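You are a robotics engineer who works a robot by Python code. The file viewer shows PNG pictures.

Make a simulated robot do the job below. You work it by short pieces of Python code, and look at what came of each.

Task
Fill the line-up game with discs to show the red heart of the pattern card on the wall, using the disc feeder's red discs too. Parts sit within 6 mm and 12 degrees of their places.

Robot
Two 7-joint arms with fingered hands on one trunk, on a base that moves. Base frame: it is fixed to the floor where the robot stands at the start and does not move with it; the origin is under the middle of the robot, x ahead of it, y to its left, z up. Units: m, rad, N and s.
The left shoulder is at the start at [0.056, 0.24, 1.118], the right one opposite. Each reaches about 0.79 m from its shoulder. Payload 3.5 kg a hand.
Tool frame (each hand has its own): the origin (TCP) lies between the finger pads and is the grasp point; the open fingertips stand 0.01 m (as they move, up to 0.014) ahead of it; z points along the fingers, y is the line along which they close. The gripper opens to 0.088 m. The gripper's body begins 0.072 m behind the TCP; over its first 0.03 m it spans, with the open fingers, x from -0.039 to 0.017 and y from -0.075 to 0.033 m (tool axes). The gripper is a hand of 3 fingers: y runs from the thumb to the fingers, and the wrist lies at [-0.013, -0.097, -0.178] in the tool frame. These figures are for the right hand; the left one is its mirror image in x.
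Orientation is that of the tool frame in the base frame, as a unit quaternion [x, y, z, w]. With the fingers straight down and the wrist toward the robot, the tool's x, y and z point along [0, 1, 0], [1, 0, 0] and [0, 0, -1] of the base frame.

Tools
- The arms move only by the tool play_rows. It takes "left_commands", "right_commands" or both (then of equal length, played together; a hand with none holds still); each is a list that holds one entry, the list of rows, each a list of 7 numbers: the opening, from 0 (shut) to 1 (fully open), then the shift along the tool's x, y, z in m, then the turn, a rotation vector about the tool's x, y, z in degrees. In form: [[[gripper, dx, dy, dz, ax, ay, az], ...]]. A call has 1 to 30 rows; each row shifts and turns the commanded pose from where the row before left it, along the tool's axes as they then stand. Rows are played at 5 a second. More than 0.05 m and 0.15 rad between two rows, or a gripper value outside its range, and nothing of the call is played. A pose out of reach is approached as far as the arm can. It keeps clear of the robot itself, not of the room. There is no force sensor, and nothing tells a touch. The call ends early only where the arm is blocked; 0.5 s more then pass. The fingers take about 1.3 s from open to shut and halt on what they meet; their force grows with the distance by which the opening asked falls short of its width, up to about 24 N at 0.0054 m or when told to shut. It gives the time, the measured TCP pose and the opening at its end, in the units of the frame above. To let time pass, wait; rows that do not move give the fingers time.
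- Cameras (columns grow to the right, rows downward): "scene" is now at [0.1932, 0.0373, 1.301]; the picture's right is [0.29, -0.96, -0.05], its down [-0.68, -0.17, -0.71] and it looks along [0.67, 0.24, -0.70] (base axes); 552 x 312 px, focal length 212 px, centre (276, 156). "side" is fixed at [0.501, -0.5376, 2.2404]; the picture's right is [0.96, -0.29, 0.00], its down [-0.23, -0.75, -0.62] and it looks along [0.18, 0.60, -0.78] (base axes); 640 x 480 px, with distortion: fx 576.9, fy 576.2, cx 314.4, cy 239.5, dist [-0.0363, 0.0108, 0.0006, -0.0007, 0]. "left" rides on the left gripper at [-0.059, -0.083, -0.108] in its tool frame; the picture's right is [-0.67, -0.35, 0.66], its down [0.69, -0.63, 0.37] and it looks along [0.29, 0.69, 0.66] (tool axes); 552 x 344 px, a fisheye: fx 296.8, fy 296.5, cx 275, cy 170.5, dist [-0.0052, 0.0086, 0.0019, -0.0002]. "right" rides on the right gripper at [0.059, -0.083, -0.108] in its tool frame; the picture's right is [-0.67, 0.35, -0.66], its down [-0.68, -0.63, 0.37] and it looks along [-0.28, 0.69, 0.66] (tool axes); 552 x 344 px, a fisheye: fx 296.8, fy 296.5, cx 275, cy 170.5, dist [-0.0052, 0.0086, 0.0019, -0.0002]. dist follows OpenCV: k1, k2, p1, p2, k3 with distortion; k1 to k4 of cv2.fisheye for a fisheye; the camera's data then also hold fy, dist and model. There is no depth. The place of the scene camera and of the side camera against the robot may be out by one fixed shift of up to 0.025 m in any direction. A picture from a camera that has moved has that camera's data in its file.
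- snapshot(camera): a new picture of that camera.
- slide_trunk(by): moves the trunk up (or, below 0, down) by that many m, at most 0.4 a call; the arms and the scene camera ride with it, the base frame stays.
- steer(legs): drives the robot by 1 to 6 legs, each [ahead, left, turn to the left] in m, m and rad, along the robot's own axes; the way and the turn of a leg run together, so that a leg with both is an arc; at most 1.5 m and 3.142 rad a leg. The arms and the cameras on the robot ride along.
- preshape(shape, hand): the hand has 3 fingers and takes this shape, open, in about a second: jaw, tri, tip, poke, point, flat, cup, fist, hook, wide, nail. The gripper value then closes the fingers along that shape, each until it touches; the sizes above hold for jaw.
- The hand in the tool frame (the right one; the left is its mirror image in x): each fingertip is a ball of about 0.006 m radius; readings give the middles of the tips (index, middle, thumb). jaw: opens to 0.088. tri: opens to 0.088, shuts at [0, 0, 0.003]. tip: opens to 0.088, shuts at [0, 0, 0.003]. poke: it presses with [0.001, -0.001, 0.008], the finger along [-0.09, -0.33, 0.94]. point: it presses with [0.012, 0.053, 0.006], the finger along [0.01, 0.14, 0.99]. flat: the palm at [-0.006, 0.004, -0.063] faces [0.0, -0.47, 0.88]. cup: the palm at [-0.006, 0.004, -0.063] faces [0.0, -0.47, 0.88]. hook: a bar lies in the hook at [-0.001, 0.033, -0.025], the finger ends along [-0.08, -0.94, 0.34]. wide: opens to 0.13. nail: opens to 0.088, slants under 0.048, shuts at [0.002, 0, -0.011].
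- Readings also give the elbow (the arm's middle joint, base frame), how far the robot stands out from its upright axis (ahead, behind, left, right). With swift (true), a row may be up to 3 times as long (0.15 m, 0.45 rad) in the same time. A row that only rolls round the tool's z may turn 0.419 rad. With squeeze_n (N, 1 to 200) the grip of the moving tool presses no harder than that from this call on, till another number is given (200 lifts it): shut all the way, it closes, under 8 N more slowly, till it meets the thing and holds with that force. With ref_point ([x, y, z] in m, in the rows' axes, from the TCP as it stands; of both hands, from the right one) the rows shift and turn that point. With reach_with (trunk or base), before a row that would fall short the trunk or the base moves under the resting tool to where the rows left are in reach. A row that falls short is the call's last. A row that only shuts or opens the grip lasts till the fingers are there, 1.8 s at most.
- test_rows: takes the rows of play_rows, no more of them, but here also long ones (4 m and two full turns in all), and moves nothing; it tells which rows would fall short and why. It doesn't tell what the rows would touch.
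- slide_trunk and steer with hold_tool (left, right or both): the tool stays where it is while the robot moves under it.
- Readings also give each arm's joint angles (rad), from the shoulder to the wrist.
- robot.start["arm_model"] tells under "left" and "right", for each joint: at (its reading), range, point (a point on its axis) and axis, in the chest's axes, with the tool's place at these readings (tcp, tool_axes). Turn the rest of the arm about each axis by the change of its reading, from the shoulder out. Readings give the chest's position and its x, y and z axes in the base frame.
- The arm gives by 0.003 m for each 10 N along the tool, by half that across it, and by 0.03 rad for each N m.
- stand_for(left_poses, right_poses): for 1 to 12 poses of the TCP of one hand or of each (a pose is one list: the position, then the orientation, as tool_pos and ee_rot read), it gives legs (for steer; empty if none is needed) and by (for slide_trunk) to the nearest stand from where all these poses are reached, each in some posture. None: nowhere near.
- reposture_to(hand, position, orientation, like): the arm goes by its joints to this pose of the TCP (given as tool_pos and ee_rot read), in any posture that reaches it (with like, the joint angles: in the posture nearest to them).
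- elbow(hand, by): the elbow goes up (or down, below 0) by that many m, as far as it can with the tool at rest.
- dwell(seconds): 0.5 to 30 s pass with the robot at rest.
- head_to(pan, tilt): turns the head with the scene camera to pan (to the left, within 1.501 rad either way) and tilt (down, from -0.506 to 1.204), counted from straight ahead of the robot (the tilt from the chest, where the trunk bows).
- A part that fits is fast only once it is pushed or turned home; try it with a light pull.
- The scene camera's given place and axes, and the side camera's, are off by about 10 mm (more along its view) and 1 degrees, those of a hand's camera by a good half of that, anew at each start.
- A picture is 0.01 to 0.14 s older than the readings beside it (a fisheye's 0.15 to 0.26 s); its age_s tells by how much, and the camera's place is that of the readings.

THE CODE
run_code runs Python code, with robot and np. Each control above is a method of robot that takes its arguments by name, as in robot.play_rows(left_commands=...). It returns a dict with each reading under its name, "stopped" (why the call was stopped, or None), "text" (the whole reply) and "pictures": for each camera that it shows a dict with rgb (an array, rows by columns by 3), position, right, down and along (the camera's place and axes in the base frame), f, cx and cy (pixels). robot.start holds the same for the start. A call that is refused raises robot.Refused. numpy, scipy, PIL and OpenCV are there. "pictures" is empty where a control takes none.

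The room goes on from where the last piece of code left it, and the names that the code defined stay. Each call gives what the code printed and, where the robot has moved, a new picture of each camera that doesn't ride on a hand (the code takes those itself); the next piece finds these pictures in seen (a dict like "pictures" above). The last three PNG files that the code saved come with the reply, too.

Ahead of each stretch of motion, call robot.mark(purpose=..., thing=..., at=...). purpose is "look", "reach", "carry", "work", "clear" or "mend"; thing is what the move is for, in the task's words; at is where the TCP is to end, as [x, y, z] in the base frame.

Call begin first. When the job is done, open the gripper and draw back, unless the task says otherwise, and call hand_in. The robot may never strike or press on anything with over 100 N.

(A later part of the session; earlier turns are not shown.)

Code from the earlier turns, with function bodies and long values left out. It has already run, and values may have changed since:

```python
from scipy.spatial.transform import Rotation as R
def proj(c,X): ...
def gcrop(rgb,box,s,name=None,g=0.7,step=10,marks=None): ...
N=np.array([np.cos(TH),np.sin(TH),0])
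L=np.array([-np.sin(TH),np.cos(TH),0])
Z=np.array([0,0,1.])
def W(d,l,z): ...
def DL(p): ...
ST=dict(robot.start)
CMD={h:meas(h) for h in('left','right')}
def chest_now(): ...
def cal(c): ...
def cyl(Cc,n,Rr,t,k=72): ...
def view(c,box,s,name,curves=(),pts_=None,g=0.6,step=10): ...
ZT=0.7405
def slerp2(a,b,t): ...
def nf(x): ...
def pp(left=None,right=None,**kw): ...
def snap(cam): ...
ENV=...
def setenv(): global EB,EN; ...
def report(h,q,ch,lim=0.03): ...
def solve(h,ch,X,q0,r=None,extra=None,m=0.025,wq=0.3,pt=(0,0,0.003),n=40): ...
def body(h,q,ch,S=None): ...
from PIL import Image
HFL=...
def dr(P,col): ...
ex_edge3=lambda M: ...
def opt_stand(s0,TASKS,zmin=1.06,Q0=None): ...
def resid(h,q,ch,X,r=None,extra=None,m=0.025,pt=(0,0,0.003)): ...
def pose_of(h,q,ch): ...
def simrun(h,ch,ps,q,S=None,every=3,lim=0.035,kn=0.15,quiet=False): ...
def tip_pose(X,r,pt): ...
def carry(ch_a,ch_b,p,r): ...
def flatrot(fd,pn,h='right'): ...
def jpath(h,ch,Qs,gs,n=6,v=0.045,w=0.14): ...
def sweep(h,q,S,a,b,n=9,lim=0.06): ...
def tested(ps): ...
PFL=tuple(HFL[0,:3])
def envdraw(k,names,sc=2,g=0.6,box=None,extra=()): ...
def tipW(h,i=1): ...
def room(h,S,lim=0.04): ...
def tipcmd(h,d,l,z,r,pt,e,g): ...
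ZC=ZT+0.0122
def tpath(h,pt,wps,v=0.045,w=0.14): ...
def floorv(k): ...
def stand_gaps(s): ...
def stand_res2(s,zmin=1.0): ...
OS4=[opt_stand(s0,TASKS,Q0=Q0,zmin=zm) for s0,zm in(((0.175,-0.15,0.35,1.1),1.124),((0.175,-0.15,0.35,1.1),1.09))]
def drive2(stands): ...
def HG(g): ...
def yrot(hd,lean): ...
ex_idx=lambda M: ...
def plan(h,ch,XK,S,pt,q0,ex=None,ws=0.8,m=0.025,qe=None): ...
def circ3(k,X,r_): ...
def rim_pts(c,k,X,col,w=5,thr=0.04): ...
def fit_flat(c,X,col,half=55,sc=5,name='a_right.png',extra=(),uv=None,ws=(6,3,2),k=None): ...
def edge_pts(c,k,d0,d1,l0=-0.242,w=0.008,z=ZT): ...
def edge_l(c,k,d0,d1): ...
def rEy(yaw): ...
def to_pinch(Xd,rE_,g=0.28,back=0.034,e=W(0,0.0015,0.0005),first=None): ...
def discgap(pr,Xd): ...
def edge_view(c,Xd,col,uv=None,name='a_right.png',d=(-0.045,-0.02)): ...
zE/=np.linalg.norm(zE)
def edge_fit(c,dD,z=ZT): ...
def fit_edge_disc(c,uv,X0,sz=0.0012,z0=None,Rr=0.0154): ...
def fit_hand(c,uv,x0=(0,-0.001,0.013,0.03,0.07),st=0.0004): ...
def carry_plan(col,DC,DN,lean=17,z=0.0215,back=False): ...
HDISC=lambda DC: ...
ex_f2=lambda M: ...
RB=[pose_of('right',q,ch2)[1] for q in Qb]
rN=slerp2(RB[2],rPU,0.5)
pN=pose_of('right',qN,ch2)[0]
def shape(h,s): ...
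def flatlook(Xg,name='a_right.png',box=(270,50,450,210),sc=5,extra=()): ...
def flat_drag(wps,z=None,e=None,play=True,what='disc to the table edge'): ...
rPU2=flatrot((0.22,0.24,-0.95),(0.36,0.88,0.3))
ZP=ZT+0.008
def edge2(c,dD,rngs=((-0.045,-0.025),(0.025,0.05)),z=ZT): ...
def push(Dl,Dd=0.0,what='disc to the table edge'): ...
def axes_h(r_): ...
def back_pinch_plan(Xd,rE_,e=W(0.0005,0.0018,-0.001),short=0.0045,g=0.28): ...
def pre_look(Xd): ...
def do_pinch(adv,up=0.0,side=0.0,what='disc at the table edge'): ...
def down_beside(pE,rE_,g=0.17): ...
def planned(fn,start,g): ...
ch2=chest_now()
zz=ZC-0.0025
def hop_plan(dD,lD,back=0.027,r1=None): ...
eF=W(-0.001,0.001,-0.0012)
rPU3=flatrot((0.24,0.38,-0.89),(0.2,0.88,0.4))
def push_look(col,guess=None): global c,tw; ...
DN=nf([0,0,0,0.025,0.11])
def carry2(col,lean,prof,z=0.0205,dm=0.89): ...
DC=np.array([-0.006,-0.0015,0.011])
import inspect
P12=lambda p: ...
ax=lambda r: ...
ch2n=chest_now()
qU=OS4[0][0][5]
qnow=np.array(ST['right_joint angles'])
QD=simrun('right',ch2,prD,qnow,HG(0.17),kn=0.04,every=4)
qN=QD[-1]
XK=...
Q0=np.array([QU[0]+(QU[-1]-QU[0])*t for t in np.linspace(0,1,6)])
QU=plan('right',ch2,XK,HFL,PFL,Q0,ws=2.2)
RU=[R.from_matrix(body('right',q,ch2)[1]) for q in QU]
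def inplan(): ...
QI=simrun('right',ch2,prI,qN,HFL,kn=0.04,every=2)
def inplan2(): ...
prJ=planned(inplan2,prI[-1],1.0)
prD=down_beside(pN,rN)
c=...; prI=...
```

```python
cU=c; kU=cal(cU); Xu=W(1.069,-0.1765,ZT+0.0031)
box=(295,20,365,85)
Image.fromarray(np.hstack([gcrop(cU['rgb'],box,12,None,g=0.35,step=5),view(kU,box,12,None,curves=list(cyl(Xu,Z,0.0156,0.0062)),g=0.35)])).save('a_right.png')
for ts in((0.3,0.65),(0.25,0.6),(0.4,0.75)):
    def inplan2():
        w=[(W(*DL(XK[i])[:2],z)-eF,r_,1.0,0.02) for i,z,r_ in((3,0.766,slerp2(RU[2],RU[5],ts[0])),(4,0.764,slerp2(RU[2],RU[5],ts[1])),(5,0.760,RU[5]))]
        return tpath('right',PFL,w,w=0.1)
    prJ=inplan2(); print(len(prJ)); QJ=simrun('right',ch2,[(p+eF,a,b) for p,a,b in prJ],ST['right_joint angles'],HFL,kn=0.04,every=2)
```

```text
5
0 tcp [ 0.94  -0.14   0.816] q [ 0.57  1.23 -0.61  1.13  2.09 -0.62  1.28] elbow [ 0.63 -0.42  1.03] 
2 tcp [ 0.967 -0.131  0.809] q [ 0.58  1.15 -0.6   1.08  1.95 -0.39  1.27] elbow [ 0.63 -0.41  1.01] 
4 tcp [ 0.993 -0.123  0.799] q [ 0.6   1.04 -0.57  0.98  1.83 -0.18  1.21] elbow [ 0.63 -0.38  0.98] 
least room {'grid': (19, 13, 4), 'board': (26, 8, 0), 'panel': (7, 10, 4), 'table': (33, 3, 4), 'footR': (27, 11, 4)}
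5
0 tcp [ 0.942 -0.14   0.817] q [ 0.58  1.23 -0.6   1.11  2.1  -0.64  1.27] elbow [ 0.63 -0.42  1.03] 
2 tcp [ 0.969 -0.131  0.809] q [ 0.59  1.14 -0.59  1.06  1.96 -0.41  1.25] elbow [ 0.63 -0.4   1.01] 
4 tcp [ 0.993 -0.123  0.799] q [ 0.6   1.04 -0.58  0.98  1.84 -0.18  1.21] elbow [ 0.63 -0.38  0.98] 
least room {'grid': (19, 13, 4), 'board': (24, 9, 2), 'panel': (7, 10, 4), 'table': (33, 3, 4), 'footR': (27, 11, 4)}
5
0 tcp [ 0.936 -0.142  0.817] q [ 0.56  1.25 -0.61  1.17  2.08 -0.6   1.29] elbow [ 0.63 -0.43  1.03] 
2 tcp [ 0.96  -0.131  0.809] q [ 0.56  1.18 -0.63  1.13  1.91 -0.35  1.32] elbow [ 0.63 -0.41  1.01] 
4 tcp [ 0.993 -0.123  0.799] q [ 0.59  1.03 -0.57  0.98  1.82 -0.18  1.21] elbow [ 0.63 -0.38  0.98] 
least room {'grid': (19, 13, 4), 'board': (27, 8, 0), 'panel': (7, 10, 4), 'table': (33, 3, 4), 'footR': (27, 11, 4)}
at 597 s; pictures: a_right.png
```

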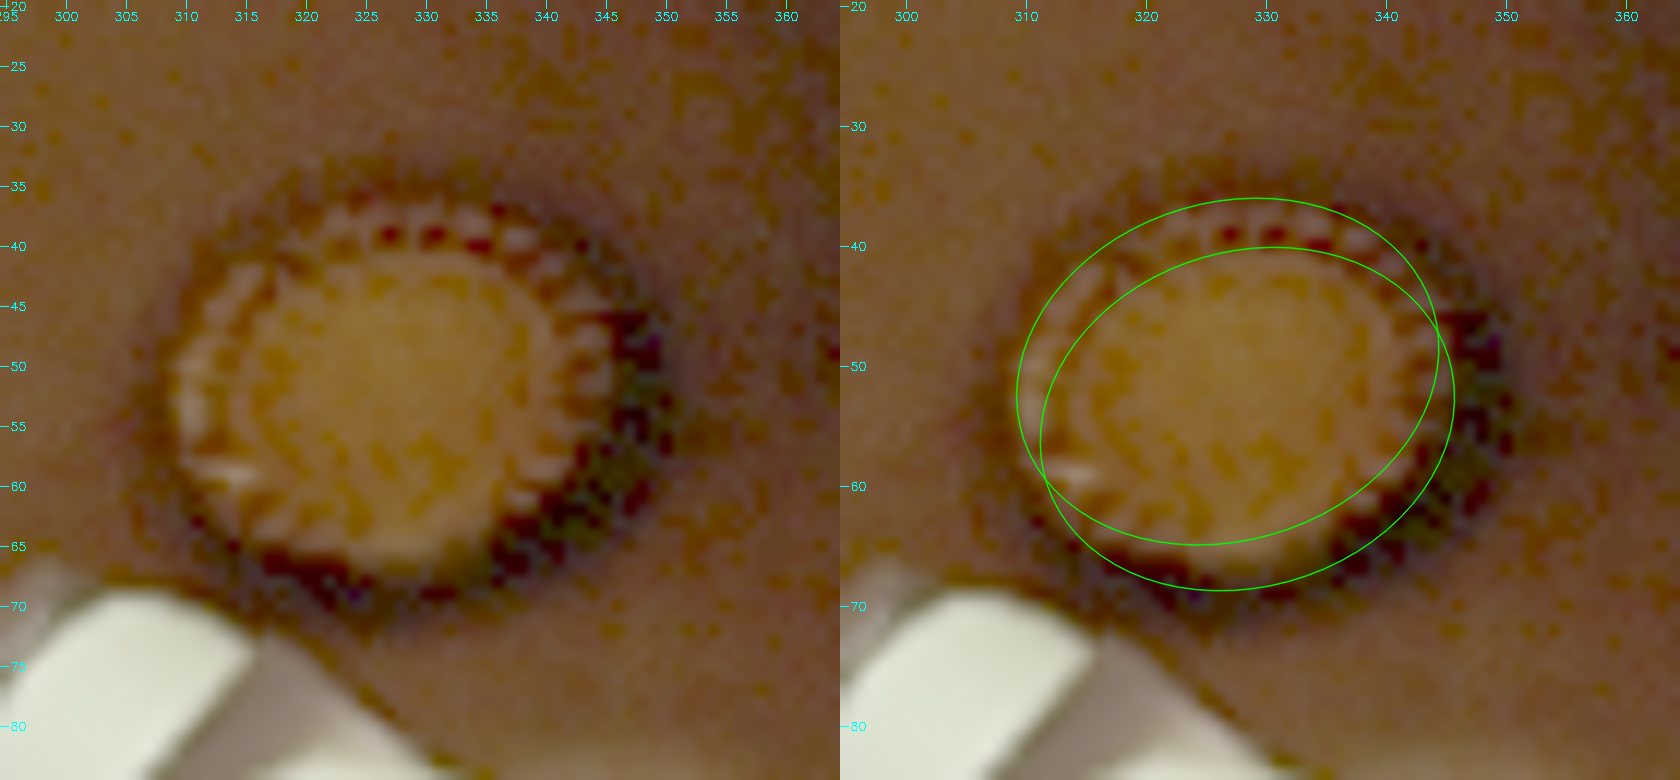

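```python
Xu=W(1.0685,-0.177,ZT+0.0031)
# panel's inner front edge from the picture
for uv in((397.5,100),(393.2,2)):
    ls=np.arange(-0.23,-0.21,0.0002); best=min((np.linalg.norm(proj(kU,np.array([W(0.993,l,z) for z in np.arange(0.74,0.95,0.0005)]))-uv,axis=1).min(),l) for l in ls); print(np.round(best,4))
ENV['panel']=((0.993,1.25),(-0.242,-0.222),(0.7405,1.21)); EB[EN.index('panel')]=np.array(ENV['panel'])
XP=W(1.063,-0.1735,0.752)
for m_ in(0.025,0.018,0.014):
    q,cst=solve('right',ch2,XP,QU[-1],m=m_,pt=PFL); print(m_,round(cst,1),report('right',q,ch2))
    r_=R.from_matrix(body('right',q,ch2)[1])
    def inplan2():
        w=[(W(d,l,z)-eF,rr,1.0,0.02) for d,l,z,rr in((1.015,-0.175,0.766,slerp2(RU[2],r_,0.33)),(1.04,-0.173,0.764,slerp2(RU[2],r_,0.68)),(1.063,-0.1735,0.759,r_))]
        return tpath('right',PFL,w,w=0.1)
    prJ=inplan2(); QJ=simrun('right',ch2,[(p+eF,a,b) for p,a,b in prJ],ST['right_joint angles'],HFL,kn=0.04,every=9)
```

```text
[ 0.1584 -0.2224]
[ 0.292 -0.223]
0.025 11.9 q [ 0.52  0.77 -0.01  0.94  1.43 -0.45  1.22] z [ 0.25  0.93 -0.26] y [ 0.85 -0.34 -0.4 ] {'table': (24, 3), 'grid': (19, 13), 'footR': (19, 11), 'panel': (7, 10)}
0 tcp [ 0.938 -0.141  0.816] q [ 0.56  1.24 -0.61  1.15  2.08 -0.6   1.29] elbow [ 0.63 -0.42  1.03] 
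4 tcp [ 0.996 -0.126  0.797] q [ 0.6   1.04 -0.6   0.97  1.79 -0.13  1.24] elbow [ 0.63 -0.38  0.98] 
least room {'grid': (20, 13, 4), 'board': (26, 8, 0), 'panel': (7, 10, 4), 'table': (31, 3, 4), 'footR': (25, 11, 4)}
0.018 2.0 q [ 0.52  0.61  0.26  0.94  1.41 -0.45  1.19] z [ 0.36  0.93 -0.06] y [ 0.8  -0.34 -0.49] {'table': (23, 3), 'grid': (15, 13), 'footR': (16, 11), 'panel': (10, 10)}
0 tcp [ 0.936 -0.143  0.819] q [ 0.55  1.25 -0.59  1.16  2.11 -0.61  1.29] elbow [ 0.63 -0.43  1.03] 
6 tcp [ 1.003 -0.128  0.81 ] q [ 0.53  0.93 -0.39  0.97  1.86 -0.08  1.18] elbow [ 0.61 -0.38  0.96] 
least room {'grid': (15, 13, 6), 'board': (26, 8, 0), 'panel': (10, 10, 6), 'table': (30, 3, 6), 'footR': (21, 11, 6)}
0.014 0.1 q [ 0.53  0.55  0.35  0.93  1.42 -0.45  1.14] z [0.4  0.92 0.01] y [ 0.79 -0.34 -0.52] {'table': (22, 3), 'grid': (13, 13), 'footR': (13, 12), 'panel': (12, 10)}
0 tcp [ 0.934 -0.144  0.82 ] q [ 0.54  1.25 -0.59  1.16  2.12 -0.62  1.28] elbow [ 0.63 -0.43  1.03] 
7 tcp [ 1.005 -0.129  0.813] q [ 0.51  0.87 -0.27  0.96  1.88 -0.08  1.13] elbow [ 0.6  -0.37  0.94] 
least room {'grid': (13, 13, 7), 'board': (26, 8, 1), 'panel': (12, 10, 7), 'footR': (17, 12, 7), 'table': (29, 3, 7)}
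at 597 s; pictures: none, as the robot has not moved
```

```python
q,cst=solve('right',ch2,XP,QU[-1],m=0.023,pt=PFL); rU=R.from_matrix(body('right',q,ch2)[1]); r_=rU; print(report('right',q,ch2))
prJ=inplan2(); prJ+=prJ[-1:]*3; simrun('right',ch2,[(p+eF,a,b) for p,a,b in prJ],ST['right_joint angles'],HFL,kn=0.04,every=9)
if tested({'right':prJ}):
    robot.mark(purpose='reach',thing='cream disc under the shelf',at=[float(a) for a in prJ[-1][0]])
    pp(right=prJ); room('right',HFL); c=flatlook(Xu,name='b.png'); k=cal(c)
    Image.fromarray(envdraw(k,['panel','board','grid'],sc=3,g=0.45,extra=list(cyl(Xu,Z,0.0156,0.0062)))).save('a_right.png')
```

```text
q [ 0.51  0.72  0.08  0.94  1.4  -0.45  1.23] z [ 0.29  0.94 -0.2 ] y [ 0.83 -0.35 -0.43] {'table': (24, 3), 'grid': (18, 13), 'footR': (18, 11), 'panel': (8, 10)}
0 tcp [ 0.937 -0.142  0.818] q [ 0.56  1.25 -0.6   1.16  2.09 -0.61  1.29] elbow [ 0.63 -0.43  1.03] 
8 tcp [ 0.999 -0.126  0.802] q [ 0.59  1.02 -0.57  0.97  1.78 -0.1   1.28] elbow [ 0.63 -0.38  0.98] 
least room {'grid': (18, 13, 5), 'board': (26, 8, 0), 'panel': (8, 10, 6), 'footR': (24, 11, 5), 'table': (31, 3, 6)}
right n 9 t 599.1 dlz [ 0.9979 -0.1257  0.8015] err mm [-1.8  1.  -1.3] deg [-0.09  0.08  0.1 ] open 0.0 j [ 0.6   1.07 -0.65  1.    1.84 -0.05  1.28]
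q [ 0.6   1.07 -0.65  1.    1.84 -0.05  1.28] z [ 0.29  0.94 -0.19] y [ 0.83 -0.35 -0.43] {'table': (33, 3), 'grid': (18, 13), 'footR': (25, 11), 'board': (32, 9), 'panel': (9, 10)} elbow [ 0.625 -0.386  0.986]
tip [ 1.0624 -0.1721  0.7587] [-0.0089  0.0883 -0.0162]
at 599 s; pictures: scene, side, b.png, a_right.png
```

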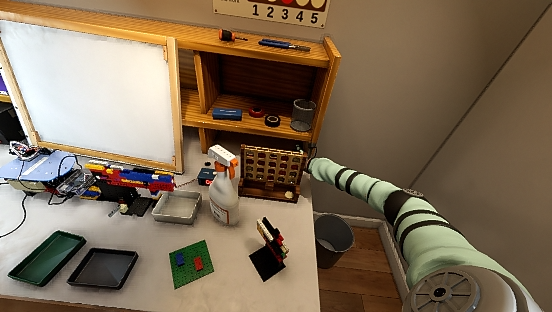

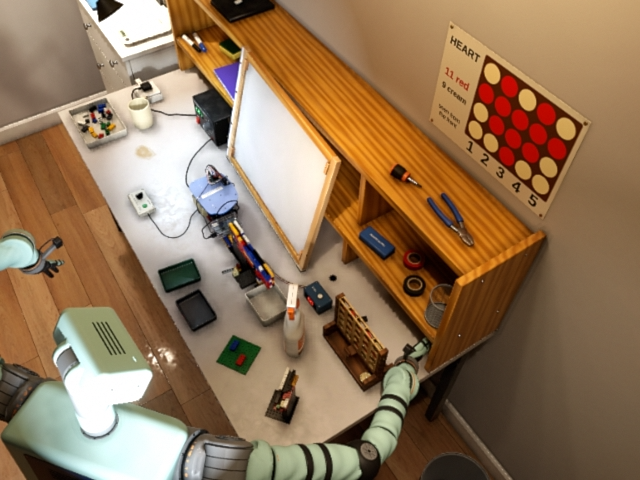

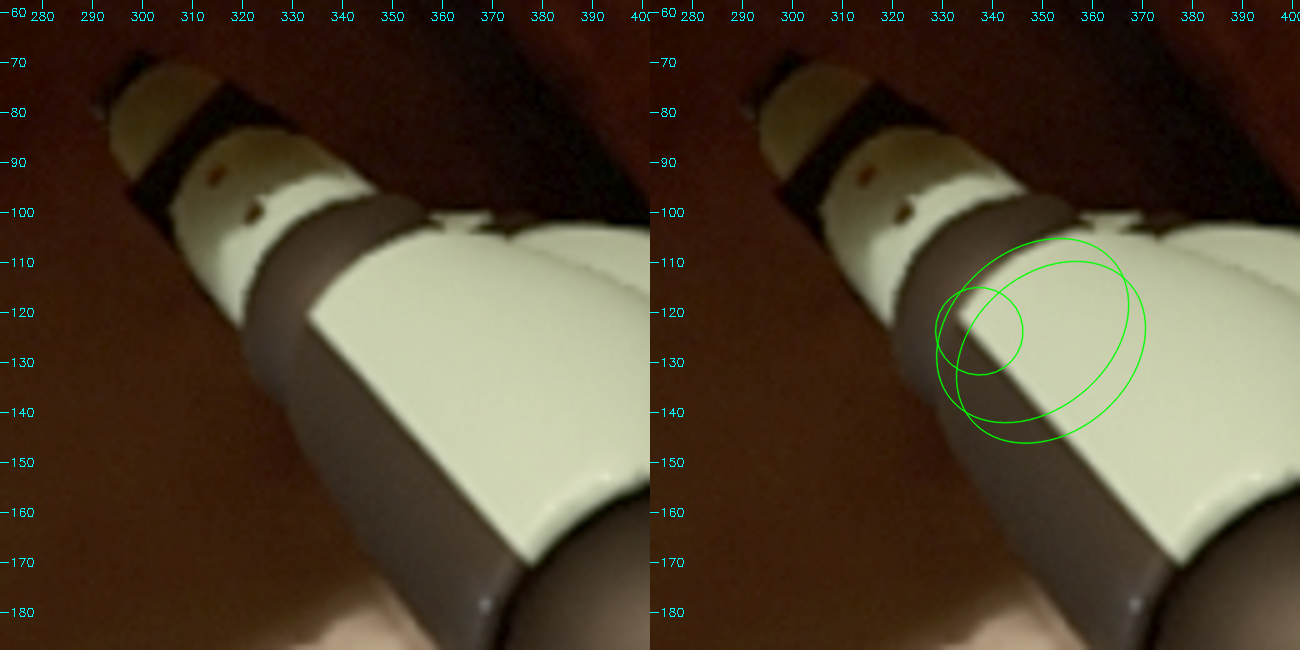

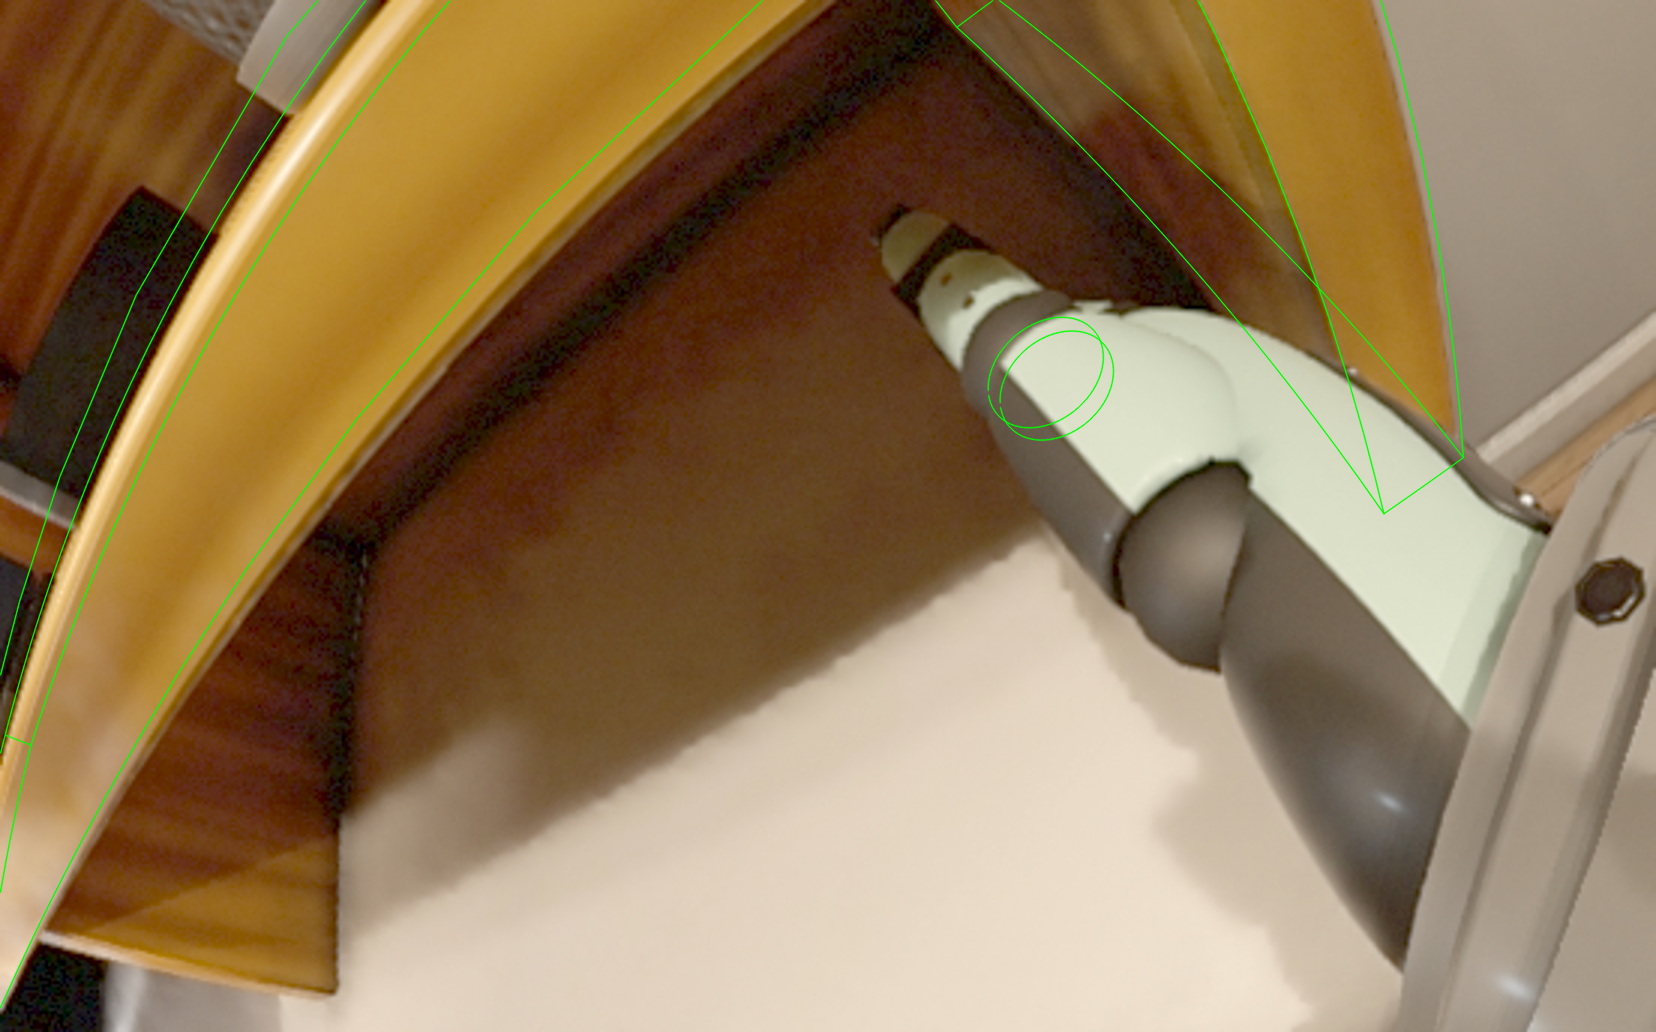

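```python
pr=[tipcmd('right',1.064,-0.174,z,rU,PFL,eF,1.0) for z in(0.754,zz,zz)]
robot.mark(purpose='carry',thing='cream disc out from under the shelf',at=[float(a) for a in tipcmd('right',1.015,-0.175,zz,slerp2(RU[2],rU,0.33),PFL,eF,1.0)[0]])
pp(right=pr); print(DL(tipW('right')),ST['right_fingertips'])
flat_drag([(1.04,-0.173,0,slerp2(RU[2],rU,0.68)),(1.015,-0.175,0,slerp2(RU[2],rU,0.33))],what='cream disc out from under the shelf')
c=snap('right'); k=cal(c); print(DL(tipW('right')),c['tips'])
Image.fromarray(envdraw(k,[],sc=3,g=0.4,extra=list(cyl(Xu,Z,0.0156,0.0062))+list(cyl(Xu-0.049*N,Z,0.0156,0.0062)))).save('a_right.png')
```

```text
right n 3 t 600.1 dlz [ 0.9996 -0.126   0.794 ] err mm [-1.1  1.3  0. ] deg [-0.1  -0.07 -0.32] open 0.0 j [ 0.57  0.98 -0.5   0.94  1.86 -0.13  1.16]
[ 1.0657 -0.1722  0.7536] [[0.0094, 0.0781, -0.0174], [-0.0067, 0.0885, -0.016], [0.0335, 0.0482, -0.039]]
least room {'table': (24, 3, 0), 'grid': (24, 13, 0), 'footR': (22, 11, 0), 'panel': (13, 10, 0)}
right n 6 t 601.6 dlz [ 0.9492 -0.1359  0.8006] err mm [-0.5  2.1  0.3] deg [-0.45 -0.09 -0.79] open 0.0 j [ 0.53  1.17 -0.54  1.11  2.   -0.51  1.26]
q [ 0.53  1.17 -0.54  1.11  2.   -0.51  1.26] z [-0.    0.93 -0.37] y [ 0.82 -0.21 -0.54] {'table': (36, 3), 'grid': (24, 11), 'board': (38, 9), 'panel': (20, 3)} elbow [ 0.623 -0.415  1.005]
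[ 1.0165 -0.1736  0.7532] [[ 0.0094  0.0781 -0.0174]
 [-0.0085  0.0885 -0.0173]
 [ 0.0335  0.0482 -0.039 ]]
at 602 s; pictures: scene, side, a_right.png
```

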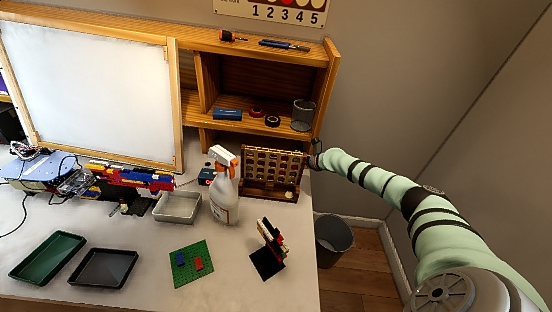

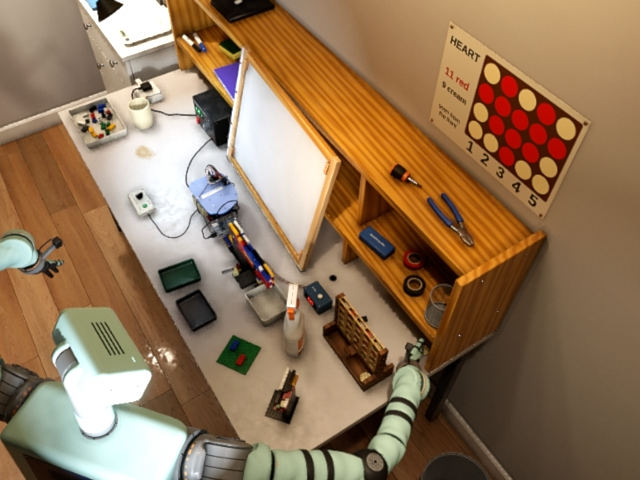

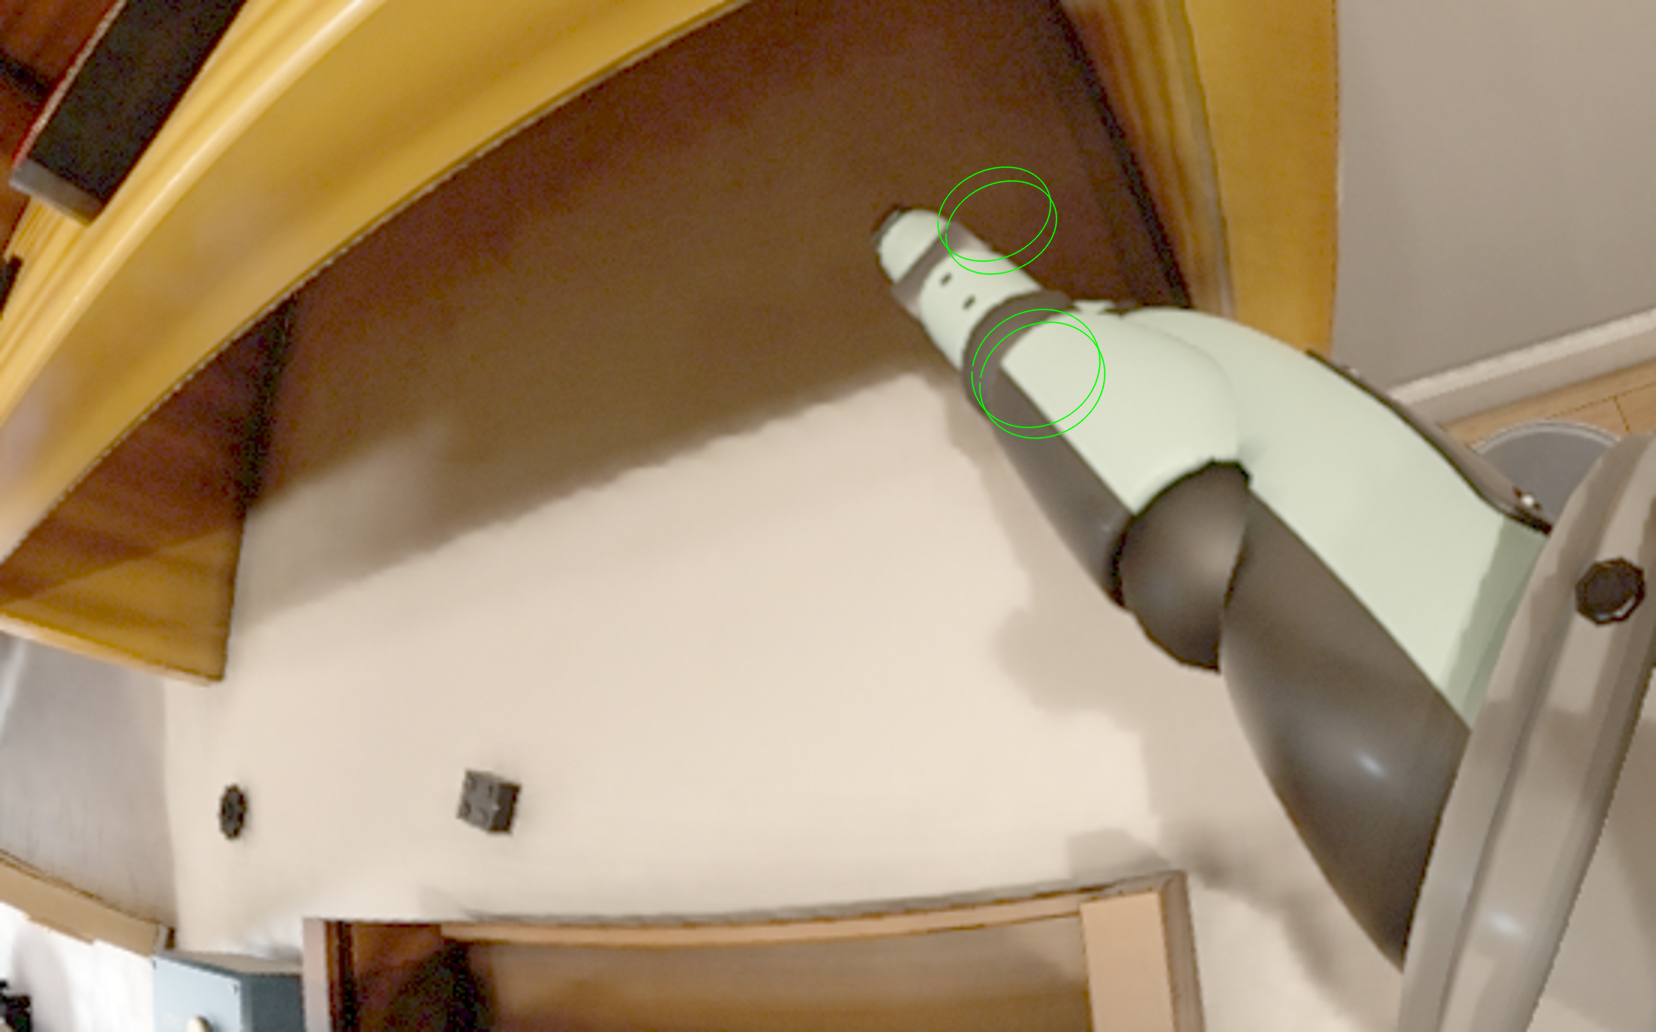

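```python
wps=[(0.985,-0.18,0,slerp2(RU[2],RB[3],0.15)),(0.957,-0.192,0,slerp2(RU[2],RB[3],0.6)),(0.939,-0.206,0,RB[3]),(0.933,-0.22,0,slerp2(RB[3],RB[4],0.7))]
w=[(W(d,l,zz)-eF,r_,1.0) for d,l,dz,r_ in wps]; pr=tpath('right',PFL,w,v=0.016,w=0.09)
Q=simrun('right',ch2,[(p+eF,a,b) for p,a,b in pr],ST['right_joint angles'],HFL,kn=0.04,every=2)
for r1 in(rPU2,rPU3):
    ph=planned(lambda:hop_plan(0.938,-0.22,r1=r1),pr[-1],1.0); print(len(ph)); simrun('right',ch2,[(p+eF,a,b) for p,a,b in ph],Q[-1],HFL,kn=0.04,every=20)
```

```text
0 tcp [ 0.937 -0.141  0.803] q [ 0.53  1.17 -0.52  1.1   2.08 -0.65  1.26] elbow [ 0.63 -0.42  1.01] 
2 tcp [ 0.918 -0.152  0.812] q [ 0.52  1.19 -0.47  1.07  2.24 -0.89  1.28] elbow [ 0.63 -0.42  1.02] 
4 tcp [ 0.908 -0.168  0.822] q [ 0.48  1.18 -0.39  1.01  2.41 -1.08  1.32] elbow [ 0.62 -0.43  1.01] 
6 tcp [ 0.903 -0.186  0.831] q [ 0.49  1.15 -0.31  0.89  2.55 -1.3   1.38] elbow [ 0.62 -0.42  1.01] 
8 tcp [ 0.906 -0.202  0.835] q [ 0.41  1.16 -0.24  0.94  2.56 -1.27  1.52] elbow [ 0.61 -0.44  1.  ] 
least room {'table': (34, 3, 0), 'grid': (24, 11, 0), 'panel': (22, 7, 6), 'footR': (31, 3, 4)}
9
0 tcp [ 0.907 -0.201  0.845] q [ 0.39  1.18 -0.22  0.98  2.54 -1.25  1.57] elbow [ 0.61 -0.44  1.01] 
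8 tcp [ 0.952 -0.163  0.833] q [ 0.53  1.3  -0.57  1.23  2.06 -0.72  2.5 ] elbow [ 0.63 -0.44  1.04] 
least room {'panel': (18, 7, 4), 'footR': (18, 3, 6), 'grid': (31, 11, 6)}
8
0 tcp [ 0.907 -0.201  0.845] q [ 0.39  1.18 -0.22  0.97  2.54 -1.26  1.57] elbow [ 0.61 -0.44  1.01] 
7 tcp [ 0.941 -0.172  0.837] q [ 0.4   1.19 -0.3   1.14  2.26 -0.87  2.11] elbow [ 0.61 -0.44  1.01] 
least room {'panel': (17, 7, 3), 'footR': (20, 2, 4), 'table': (33, 4, 5)}
at 602 s; pictures: none, as the robot has not moved
```

```python
flat_drag(wps,what='cream disc to the table edge'); tw=tipW('right'); print(DL(tw),ST['right_fingertips'][1])
c=snap('right'); k=cal(c); cd=snap('side'); cs=snap('scene')
a=envdraw(k,[],sc=2,g=0.6,extra=list(cyl(np.r_[(tw+0.005*N)[:2],ZT+0.0031],Z,0.0156,0.0062)))
Image.fromarray(np.hstack([a,gcrop(cd['rgb'],(375,320,461,406),8,None,g=0.6)])).save('a_right.png')
```

```text
least room {'table': (34, 3, 0), 'grid': (24, 11, 0), 'panel': (22, 7, 6), 'footR': (31, 3, 4)}
right n 11 t 604.3 dlz [ 0.9043 -0.2003  0.8378] err mm [-2.3  2.3  1.9] deg [-0.31 -0.57 -0.19] open 0.0 j [ 0.4   1.17 -0.22  0.94  2.55 -1.29  1.53]
q [ 0.4   1.17 -0.22  0.94  2.55 -1.29  1.53] z [-0.15  0.99 -0.06] y [ 0.38  0.   -0.93] {'footR': (36, 0), 'panel': (26, 7)} elbow [ 0.611 -0.436  1.002]
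[ 0.9309 -0.2172  0.7538] [-0.0098, 0.0878, -0.0155]
at 605 s; pictures: scene, side, a_right.png
```

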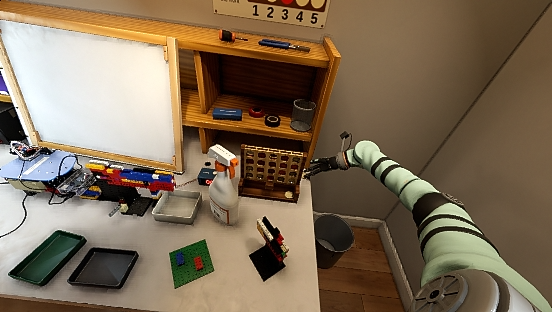

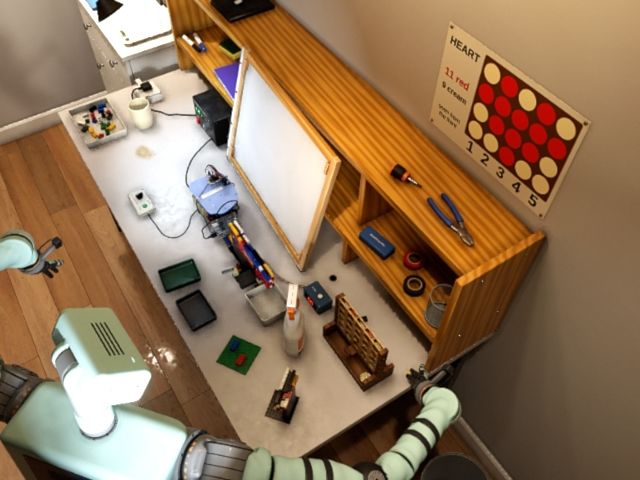

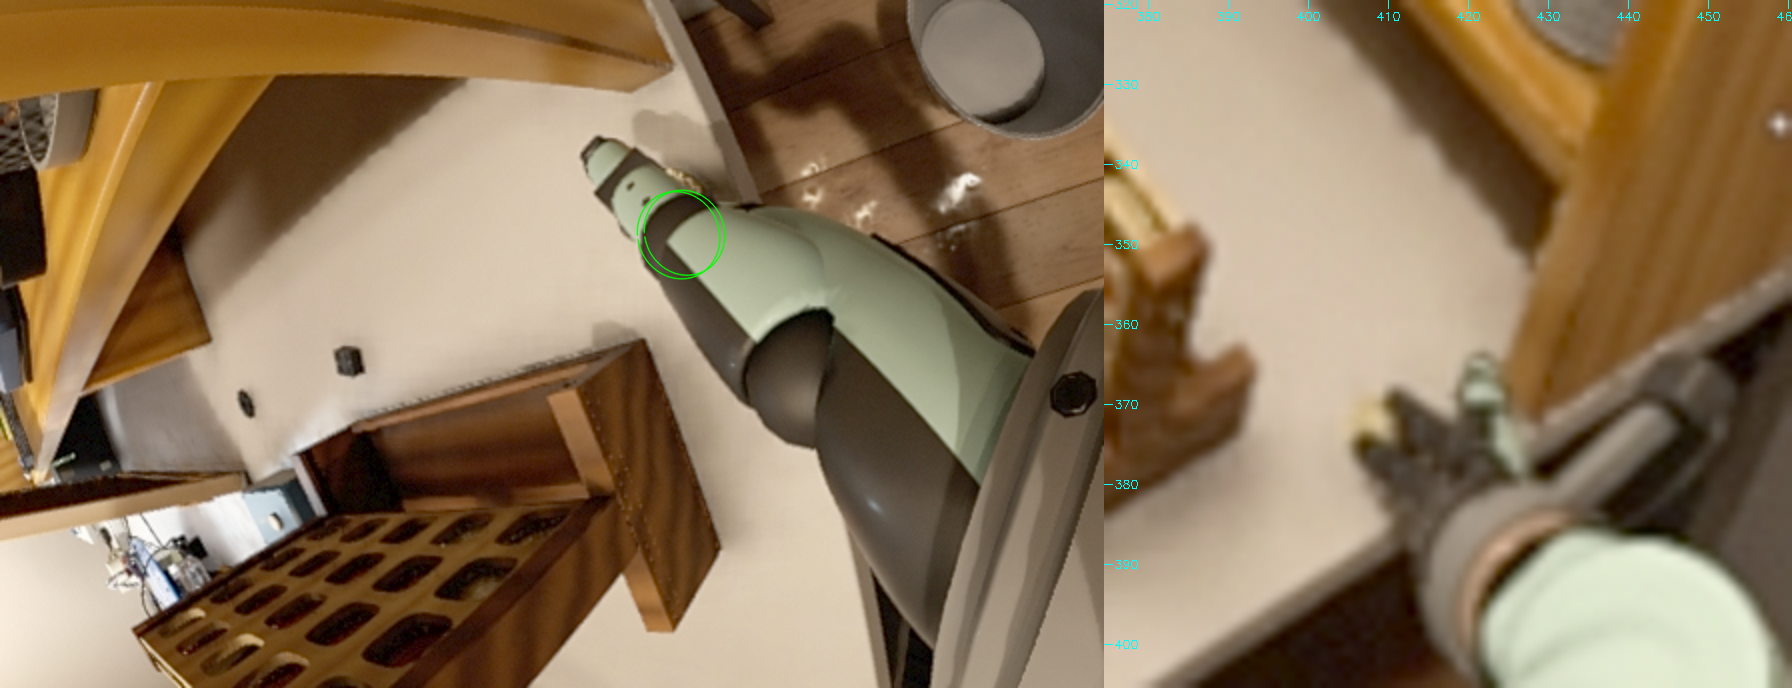

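```python
Xg=np.r_[(tw+0.013*N+0.003*L)[:2],ZT+0.0031]; box=(295,70,375,140)
Image.fromarray(np.hstack([gcrop(c['rgb'],box,11,None,g=0.7,step=5),view(k,box,11,None,curves=list(cyl(Xg,Z,0.0156,0.0062))+[circ3(k,tw,0.006)],g=0.7)])).save('a_right.png'); print(DL(Xg))
```

```text
[ 0.9439 -0.2142  0.7436]
at 605 s; pictures: a_right.png
```

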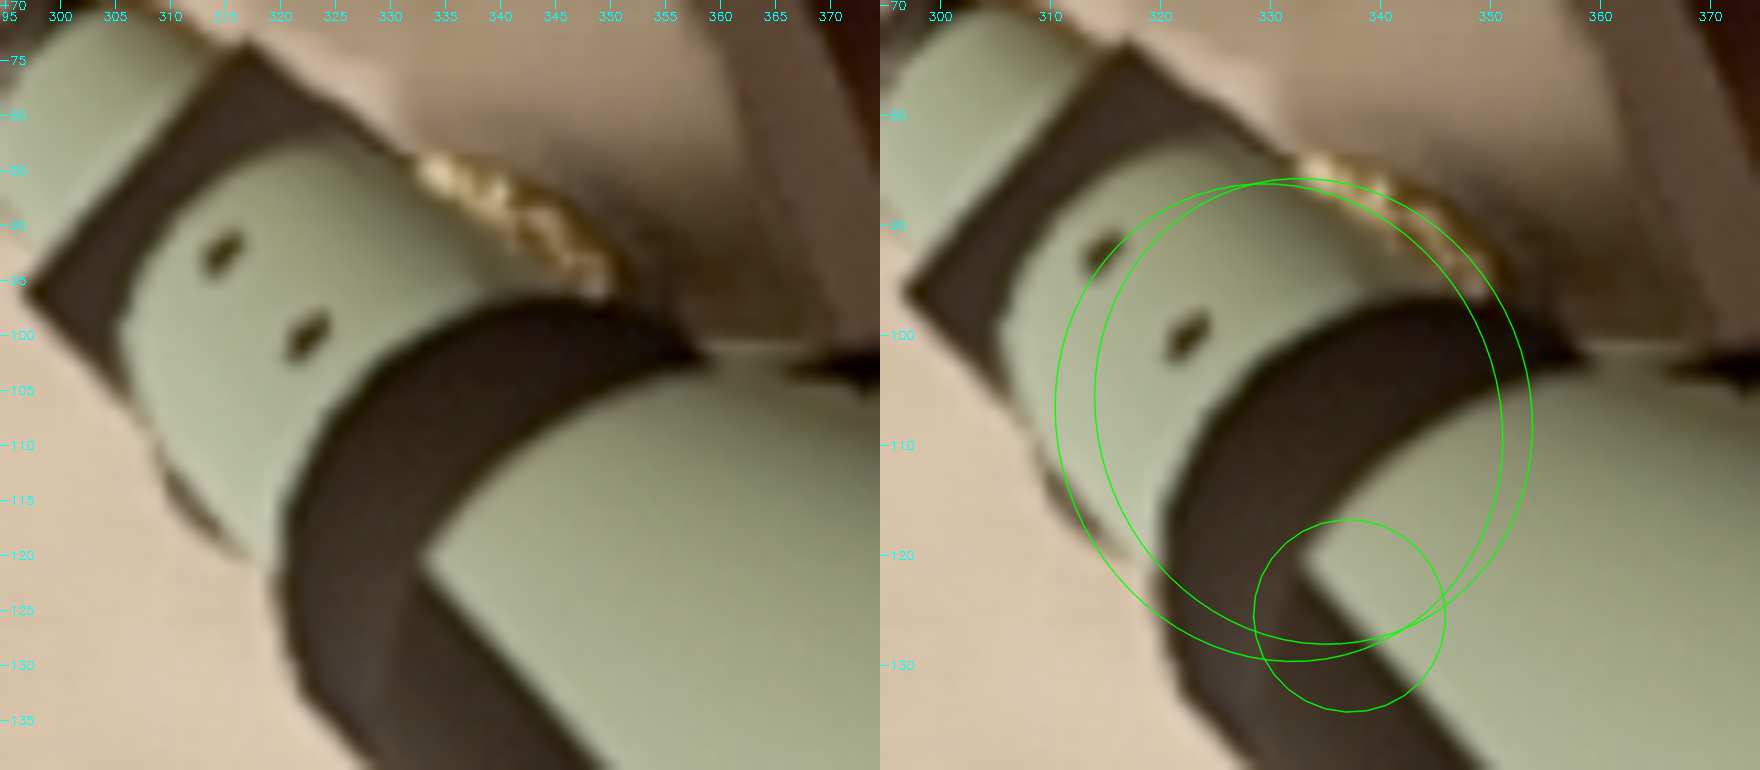

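```python
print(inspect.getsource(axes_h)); print(ax(rEy(25)))
for dD in(0.946,0.939):
    print('== d',dD)
    ph=hop_plan(0.947,-0.215,r1=rPU3); Q=simrun('right',ch2,[(p+eF,a,b) for p,a,b in ph],ST['right_joint angles'],HFL,kn=0.04,quiet=True)
    pe=tipcmd('right',dD,-0.2385+0.0265,ZP+0.016,rPU3,PFL,eF,1.0); Q=simrun('right',ch2,[(pe[0]+eF,pe[1],1)],Q[-1],HG(1.0),kn=0.04,quiet=True)
    Xd=W(dD,-0.2385,ZT+0.0031); pb=planned(lambda:back_pinch_plan(Xd,rEy(25),e=W(-0.0008,0.001,-0.0018)),pe,1.0); Q=simrun('right',ch2,pb,Q[-1],HG(0.4),kn=0.04,every=30); print(discgap(pb,Xd))
    DC=np.array([-0.001,-0.0015,0.0115]); DN=nf([0,0,0,0.025,0.11]); zE,xE=axes_h(rEy(25))
    pc=planned(lambda:carry2(3,14,(0.06,0.3,0.62,0.9)),(pb[-1][0]+0.004*zE,pb[-1][1]),0.0); Q=simrun('right',ch2,pc,Q[-1],HDISC,kn=0.04,every=30)
```

```text
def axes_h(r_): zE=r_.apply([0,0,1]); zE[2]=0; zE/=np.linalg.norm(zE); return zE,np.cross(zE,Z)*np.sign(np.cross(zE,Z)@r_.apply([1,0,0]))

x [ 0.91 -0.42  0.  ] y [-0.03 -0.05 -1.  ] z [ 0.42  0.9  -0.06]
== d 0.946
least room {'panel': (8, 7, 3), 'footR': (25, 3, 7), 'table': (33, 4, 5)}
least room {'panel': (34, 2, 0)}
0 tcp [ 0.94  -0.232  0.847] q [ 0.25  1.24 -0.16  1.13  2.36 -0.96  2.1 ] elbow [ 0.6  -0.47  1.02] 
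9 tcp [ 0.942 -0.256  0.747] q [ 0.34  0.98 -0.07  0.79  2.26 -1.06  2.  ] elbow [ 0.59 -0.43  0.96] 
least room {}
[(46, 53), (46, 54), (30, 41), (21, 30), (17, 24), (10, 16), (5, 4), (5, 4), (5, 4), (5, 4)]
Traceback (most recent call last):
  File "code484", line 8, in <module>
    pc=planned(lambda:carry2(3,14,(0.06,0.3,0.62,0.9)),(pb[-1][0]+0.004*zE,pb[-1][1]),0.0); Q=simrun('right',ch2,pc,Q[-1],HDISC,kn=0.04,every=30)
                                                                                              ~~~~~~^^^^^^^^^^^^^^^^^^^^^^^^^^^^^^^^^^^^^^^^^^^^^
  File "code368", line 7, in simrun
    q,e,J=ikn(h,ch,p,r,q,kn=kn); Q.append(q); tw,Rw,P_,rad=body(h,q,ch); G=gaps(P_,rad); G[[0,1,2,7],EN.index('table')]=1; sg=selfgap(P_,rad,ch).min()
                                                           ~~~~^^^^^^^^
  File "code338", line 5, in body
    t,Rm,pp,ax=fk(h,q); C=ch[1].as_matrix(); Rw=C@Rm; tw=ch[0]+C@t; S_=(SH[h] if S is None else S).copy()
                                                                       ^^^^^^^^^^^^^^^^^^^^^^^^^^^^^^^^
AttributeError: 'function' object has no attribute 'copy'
at 605 s; pictures: none, as the robot has not moved
```

```python
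def hop2(dD,lD,back=0.027,r1=None,dmid=None):
    r0=CMD['right'][1]; t0_=CMD['right'][0]+r0.apply(PFL); d0=DL(t0_)[0]
    w=[(np.r_[t0_[:2],0]+(ZC+0.007)*Z-eF[2]*Z,r0,1.0,0.012),(W((d0+dD)/2 if dmid is None else dmid,lD+back-0.006,ZC+0.011)-eF,slerp2(r0,r1,0.7),1.0,0.02),(W(dD,lD+back,ZP+0.004)-eF,r1,1.0,0.015)]
    return tpath('right',PFL,w)+[tipcmd('right',dD,lD+back,ZP,r1,PFL,eF,1.0)]*3
dD=0.946
for r1 in(rPU3,rPU2):
    ph=hop2(dD,-0.215,r1=r1); pe=tipcmd('right',dD,-0.2385+0.0225,ZP,r1,PFL,eF,1.0)
    Q=simrun('right',ch2,[(p+eF,a,b) for p,a,b in ph+[pe]],ST['right_joint angles'],HFL,kn=0.04,quiet=True)
Xd=W(dD,-0.2385,ZT+0.0031); pb=planned(lambda:back_pinch_plan(Xd,rEy(25),e=W(-0.0008,0.001,-0.0018)),(pe[0]+0.016*Z,pe[1]),1.0); Q=simrun('right',ch2,pb,Q[-1],HG(0.4),kn=0.04,every=30)
pc=planned(lambda:carry2(3,14,(0.06,0.3,0.62,0.9)),(pb[-1][0]+0.004*zE,pb[-1][1]),0.0); Q=simrun('right',ch2,pc,Q[-1],HDISC(DC,DN) if len(inspect.signature(HDISC).parameters)==2 else HDISC(DC),kn=0.04,every=4)
```

```text
least room {'panel': (10, 7, 5), 'footR': (23, 2, 3), 'table': (33, 4, 5)}
least room {'panel': (11, 7, 9), 'footR': (21, 3, 6), 'grid': (32, 11, 8), 'board': (32, 9, 5)}
0 tcp [ 0.946 -0.227  0.845] q [ 0.31  1.36 -0.37  1.23  2.28 -0.79  2.31] elbow [ 0.61 -0.47  1.05] 
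9 tcp [ 0.942 -0.256  0.747] q [ 0.34  1.   -0.12  0.79  2.31 -1.04  1.98] elbow [ 0.59 -0.43  0.96] 
least room {}
0 tcp [ 0.944 -0.254  0.752] q [ 0.34  1.01 -0.11  0.81  2.3  -1.04  2.  ] elbow [ 0.59 -0.43  0.96] 
4 tcp [ 0.931 -0.241  0.869] q [ 0.21  1.33 -0.1   1.27  2.12 -1.02  2.15] elbow [ 0.59 -0.48  1.05] 
8 tcp [ 0.911 -0.233  0.951] q [ 0.16  1.59 -0.04  1.5   1.99 -1.1   2.08] elbow [ 0.6  -0.5   1.12] 
12 tcp [ 0.885 -0.203  0.981] q [ 0.25  1.7  -0.1   1.72  1.72 -1.16  2.01] elbow [ 0.6  -0.49  1.16] 
16 tcp [ 0.861 -0.107  0.98 ] q [ 0.77  1.42 -0.44  1.88  1.37 -1.6   2.04] elbow [ 0.65 -0.43  1.1 ] 
20 tcp [ 0.856 -0.086  0.957] q [ 0.8   1.34 -0.52  1.9   1.24 -1.63  2.01] elbow [ 0.65 -0.41  1.08] 
least room {'panel': (29, 0, 0), 'table': (33, 3, 1), 'grid': (0, 0, 19)}
at 605 s; pictures: none, as the robot has not moved
```

```python
ph=hop2(0.946,-0.215,r1=rPU2)
if tested({'right':ph}):
    robot.mark(purpose='reach',thing='cream disc, behind its rim',at=[float(a) for a in ph[-1][0]]); pp(right=ph); room('right',HFL)
    Xd=push_look('cream',guess=W(0.946,-0.215,ZT+0.0031))
```

```text
right n 9 t 608.1 dlz [ 0.9617 -0.1584  0.8331] err mm [ 1.2  0.4 -1.1] deg [ 0.06 -0.09  0.12] open 0.0 j [ 0.58  1.31 -0.61  1.19  2.1  -0.73  2.47]
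q [ 0.58  1.31 -0.61  1.19  2.1  -0.73  2.47] z [ 0.42  0.89 -0.17] y [ 0.02 -0.2  -0.98] {'table': (37, 4), 'grid': (34, 11), 'footR': (23, 3), 'board': (32, 9), 'panel': (10, 7)} elbow [ 0.629 -0.428  1.045]
tip [ 0.9488 -0.1872  0.7482] [-0.0089  0.0887 -0.0162]
edge steps [[np.float64(-241.6)], [np.float64(-242.3), np.float64(-244.7)]]
disc [ 0.946  -0.215   0.7436] 0
at 608 s; pictures: scene, side, a_right.png
```

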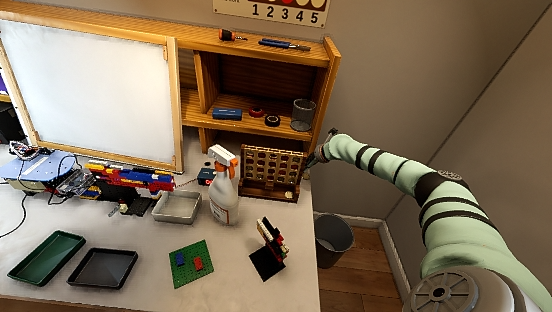

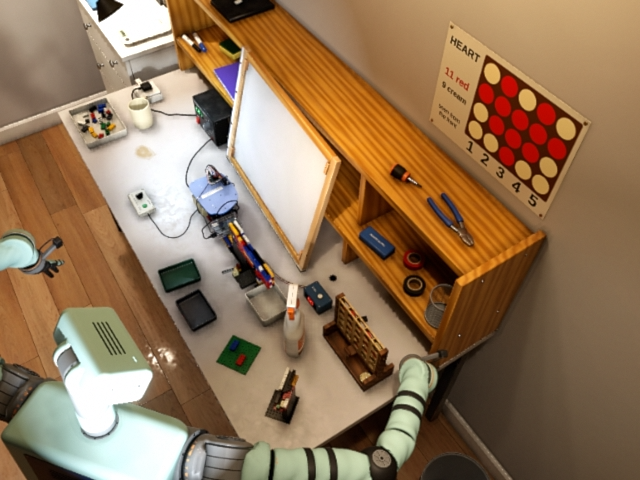

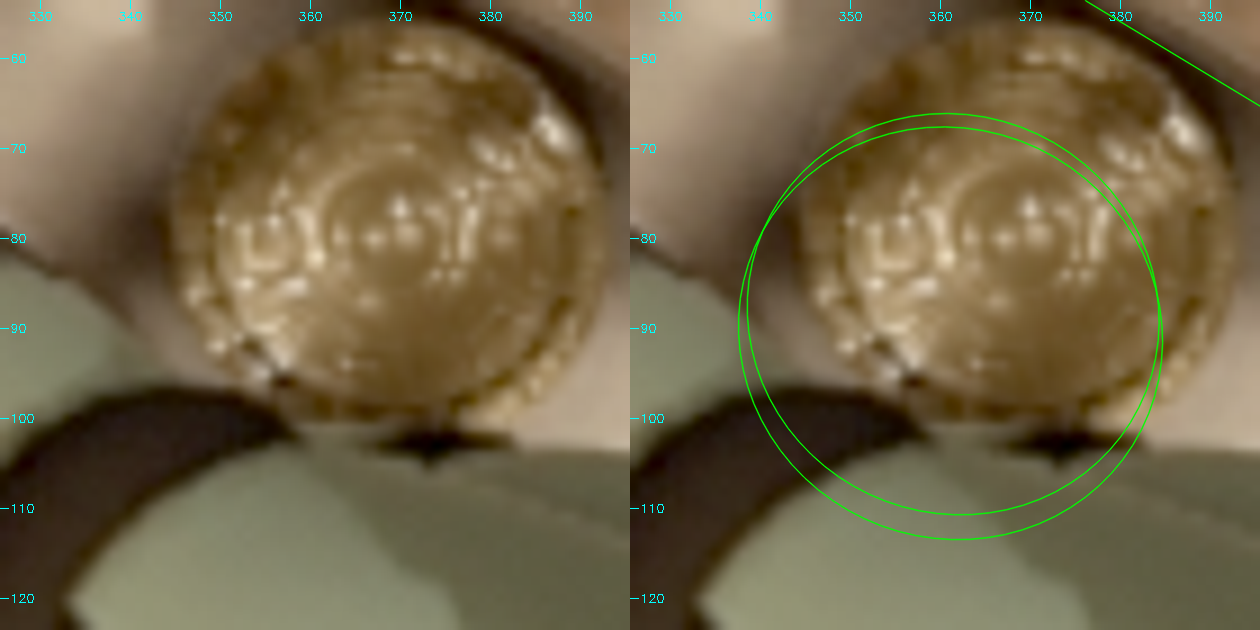

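```python
uv=[(370,55.5),(380,58.2),(388.8,65.7),(393,78),(391,90.2),(384.4,99),(344.6,76.8),(346,88),(349.4,66.3),(357.7,58.5)]
Xd=fit_flat(c,W(0.946,-0.222,ZT+0.0031),'cream',half=40,sc=9,uv=uv,extra=[np.array([W(a,-0.242,ZT) for a in(0.9,0.98)])]); print(DL(Xd-tw))
```

```text
disc [ 0.9447 -0.224   0.7436] 10
[-0.0041 -0.0368 -0.0046]
at 608 s; pictures: a_right.png
```

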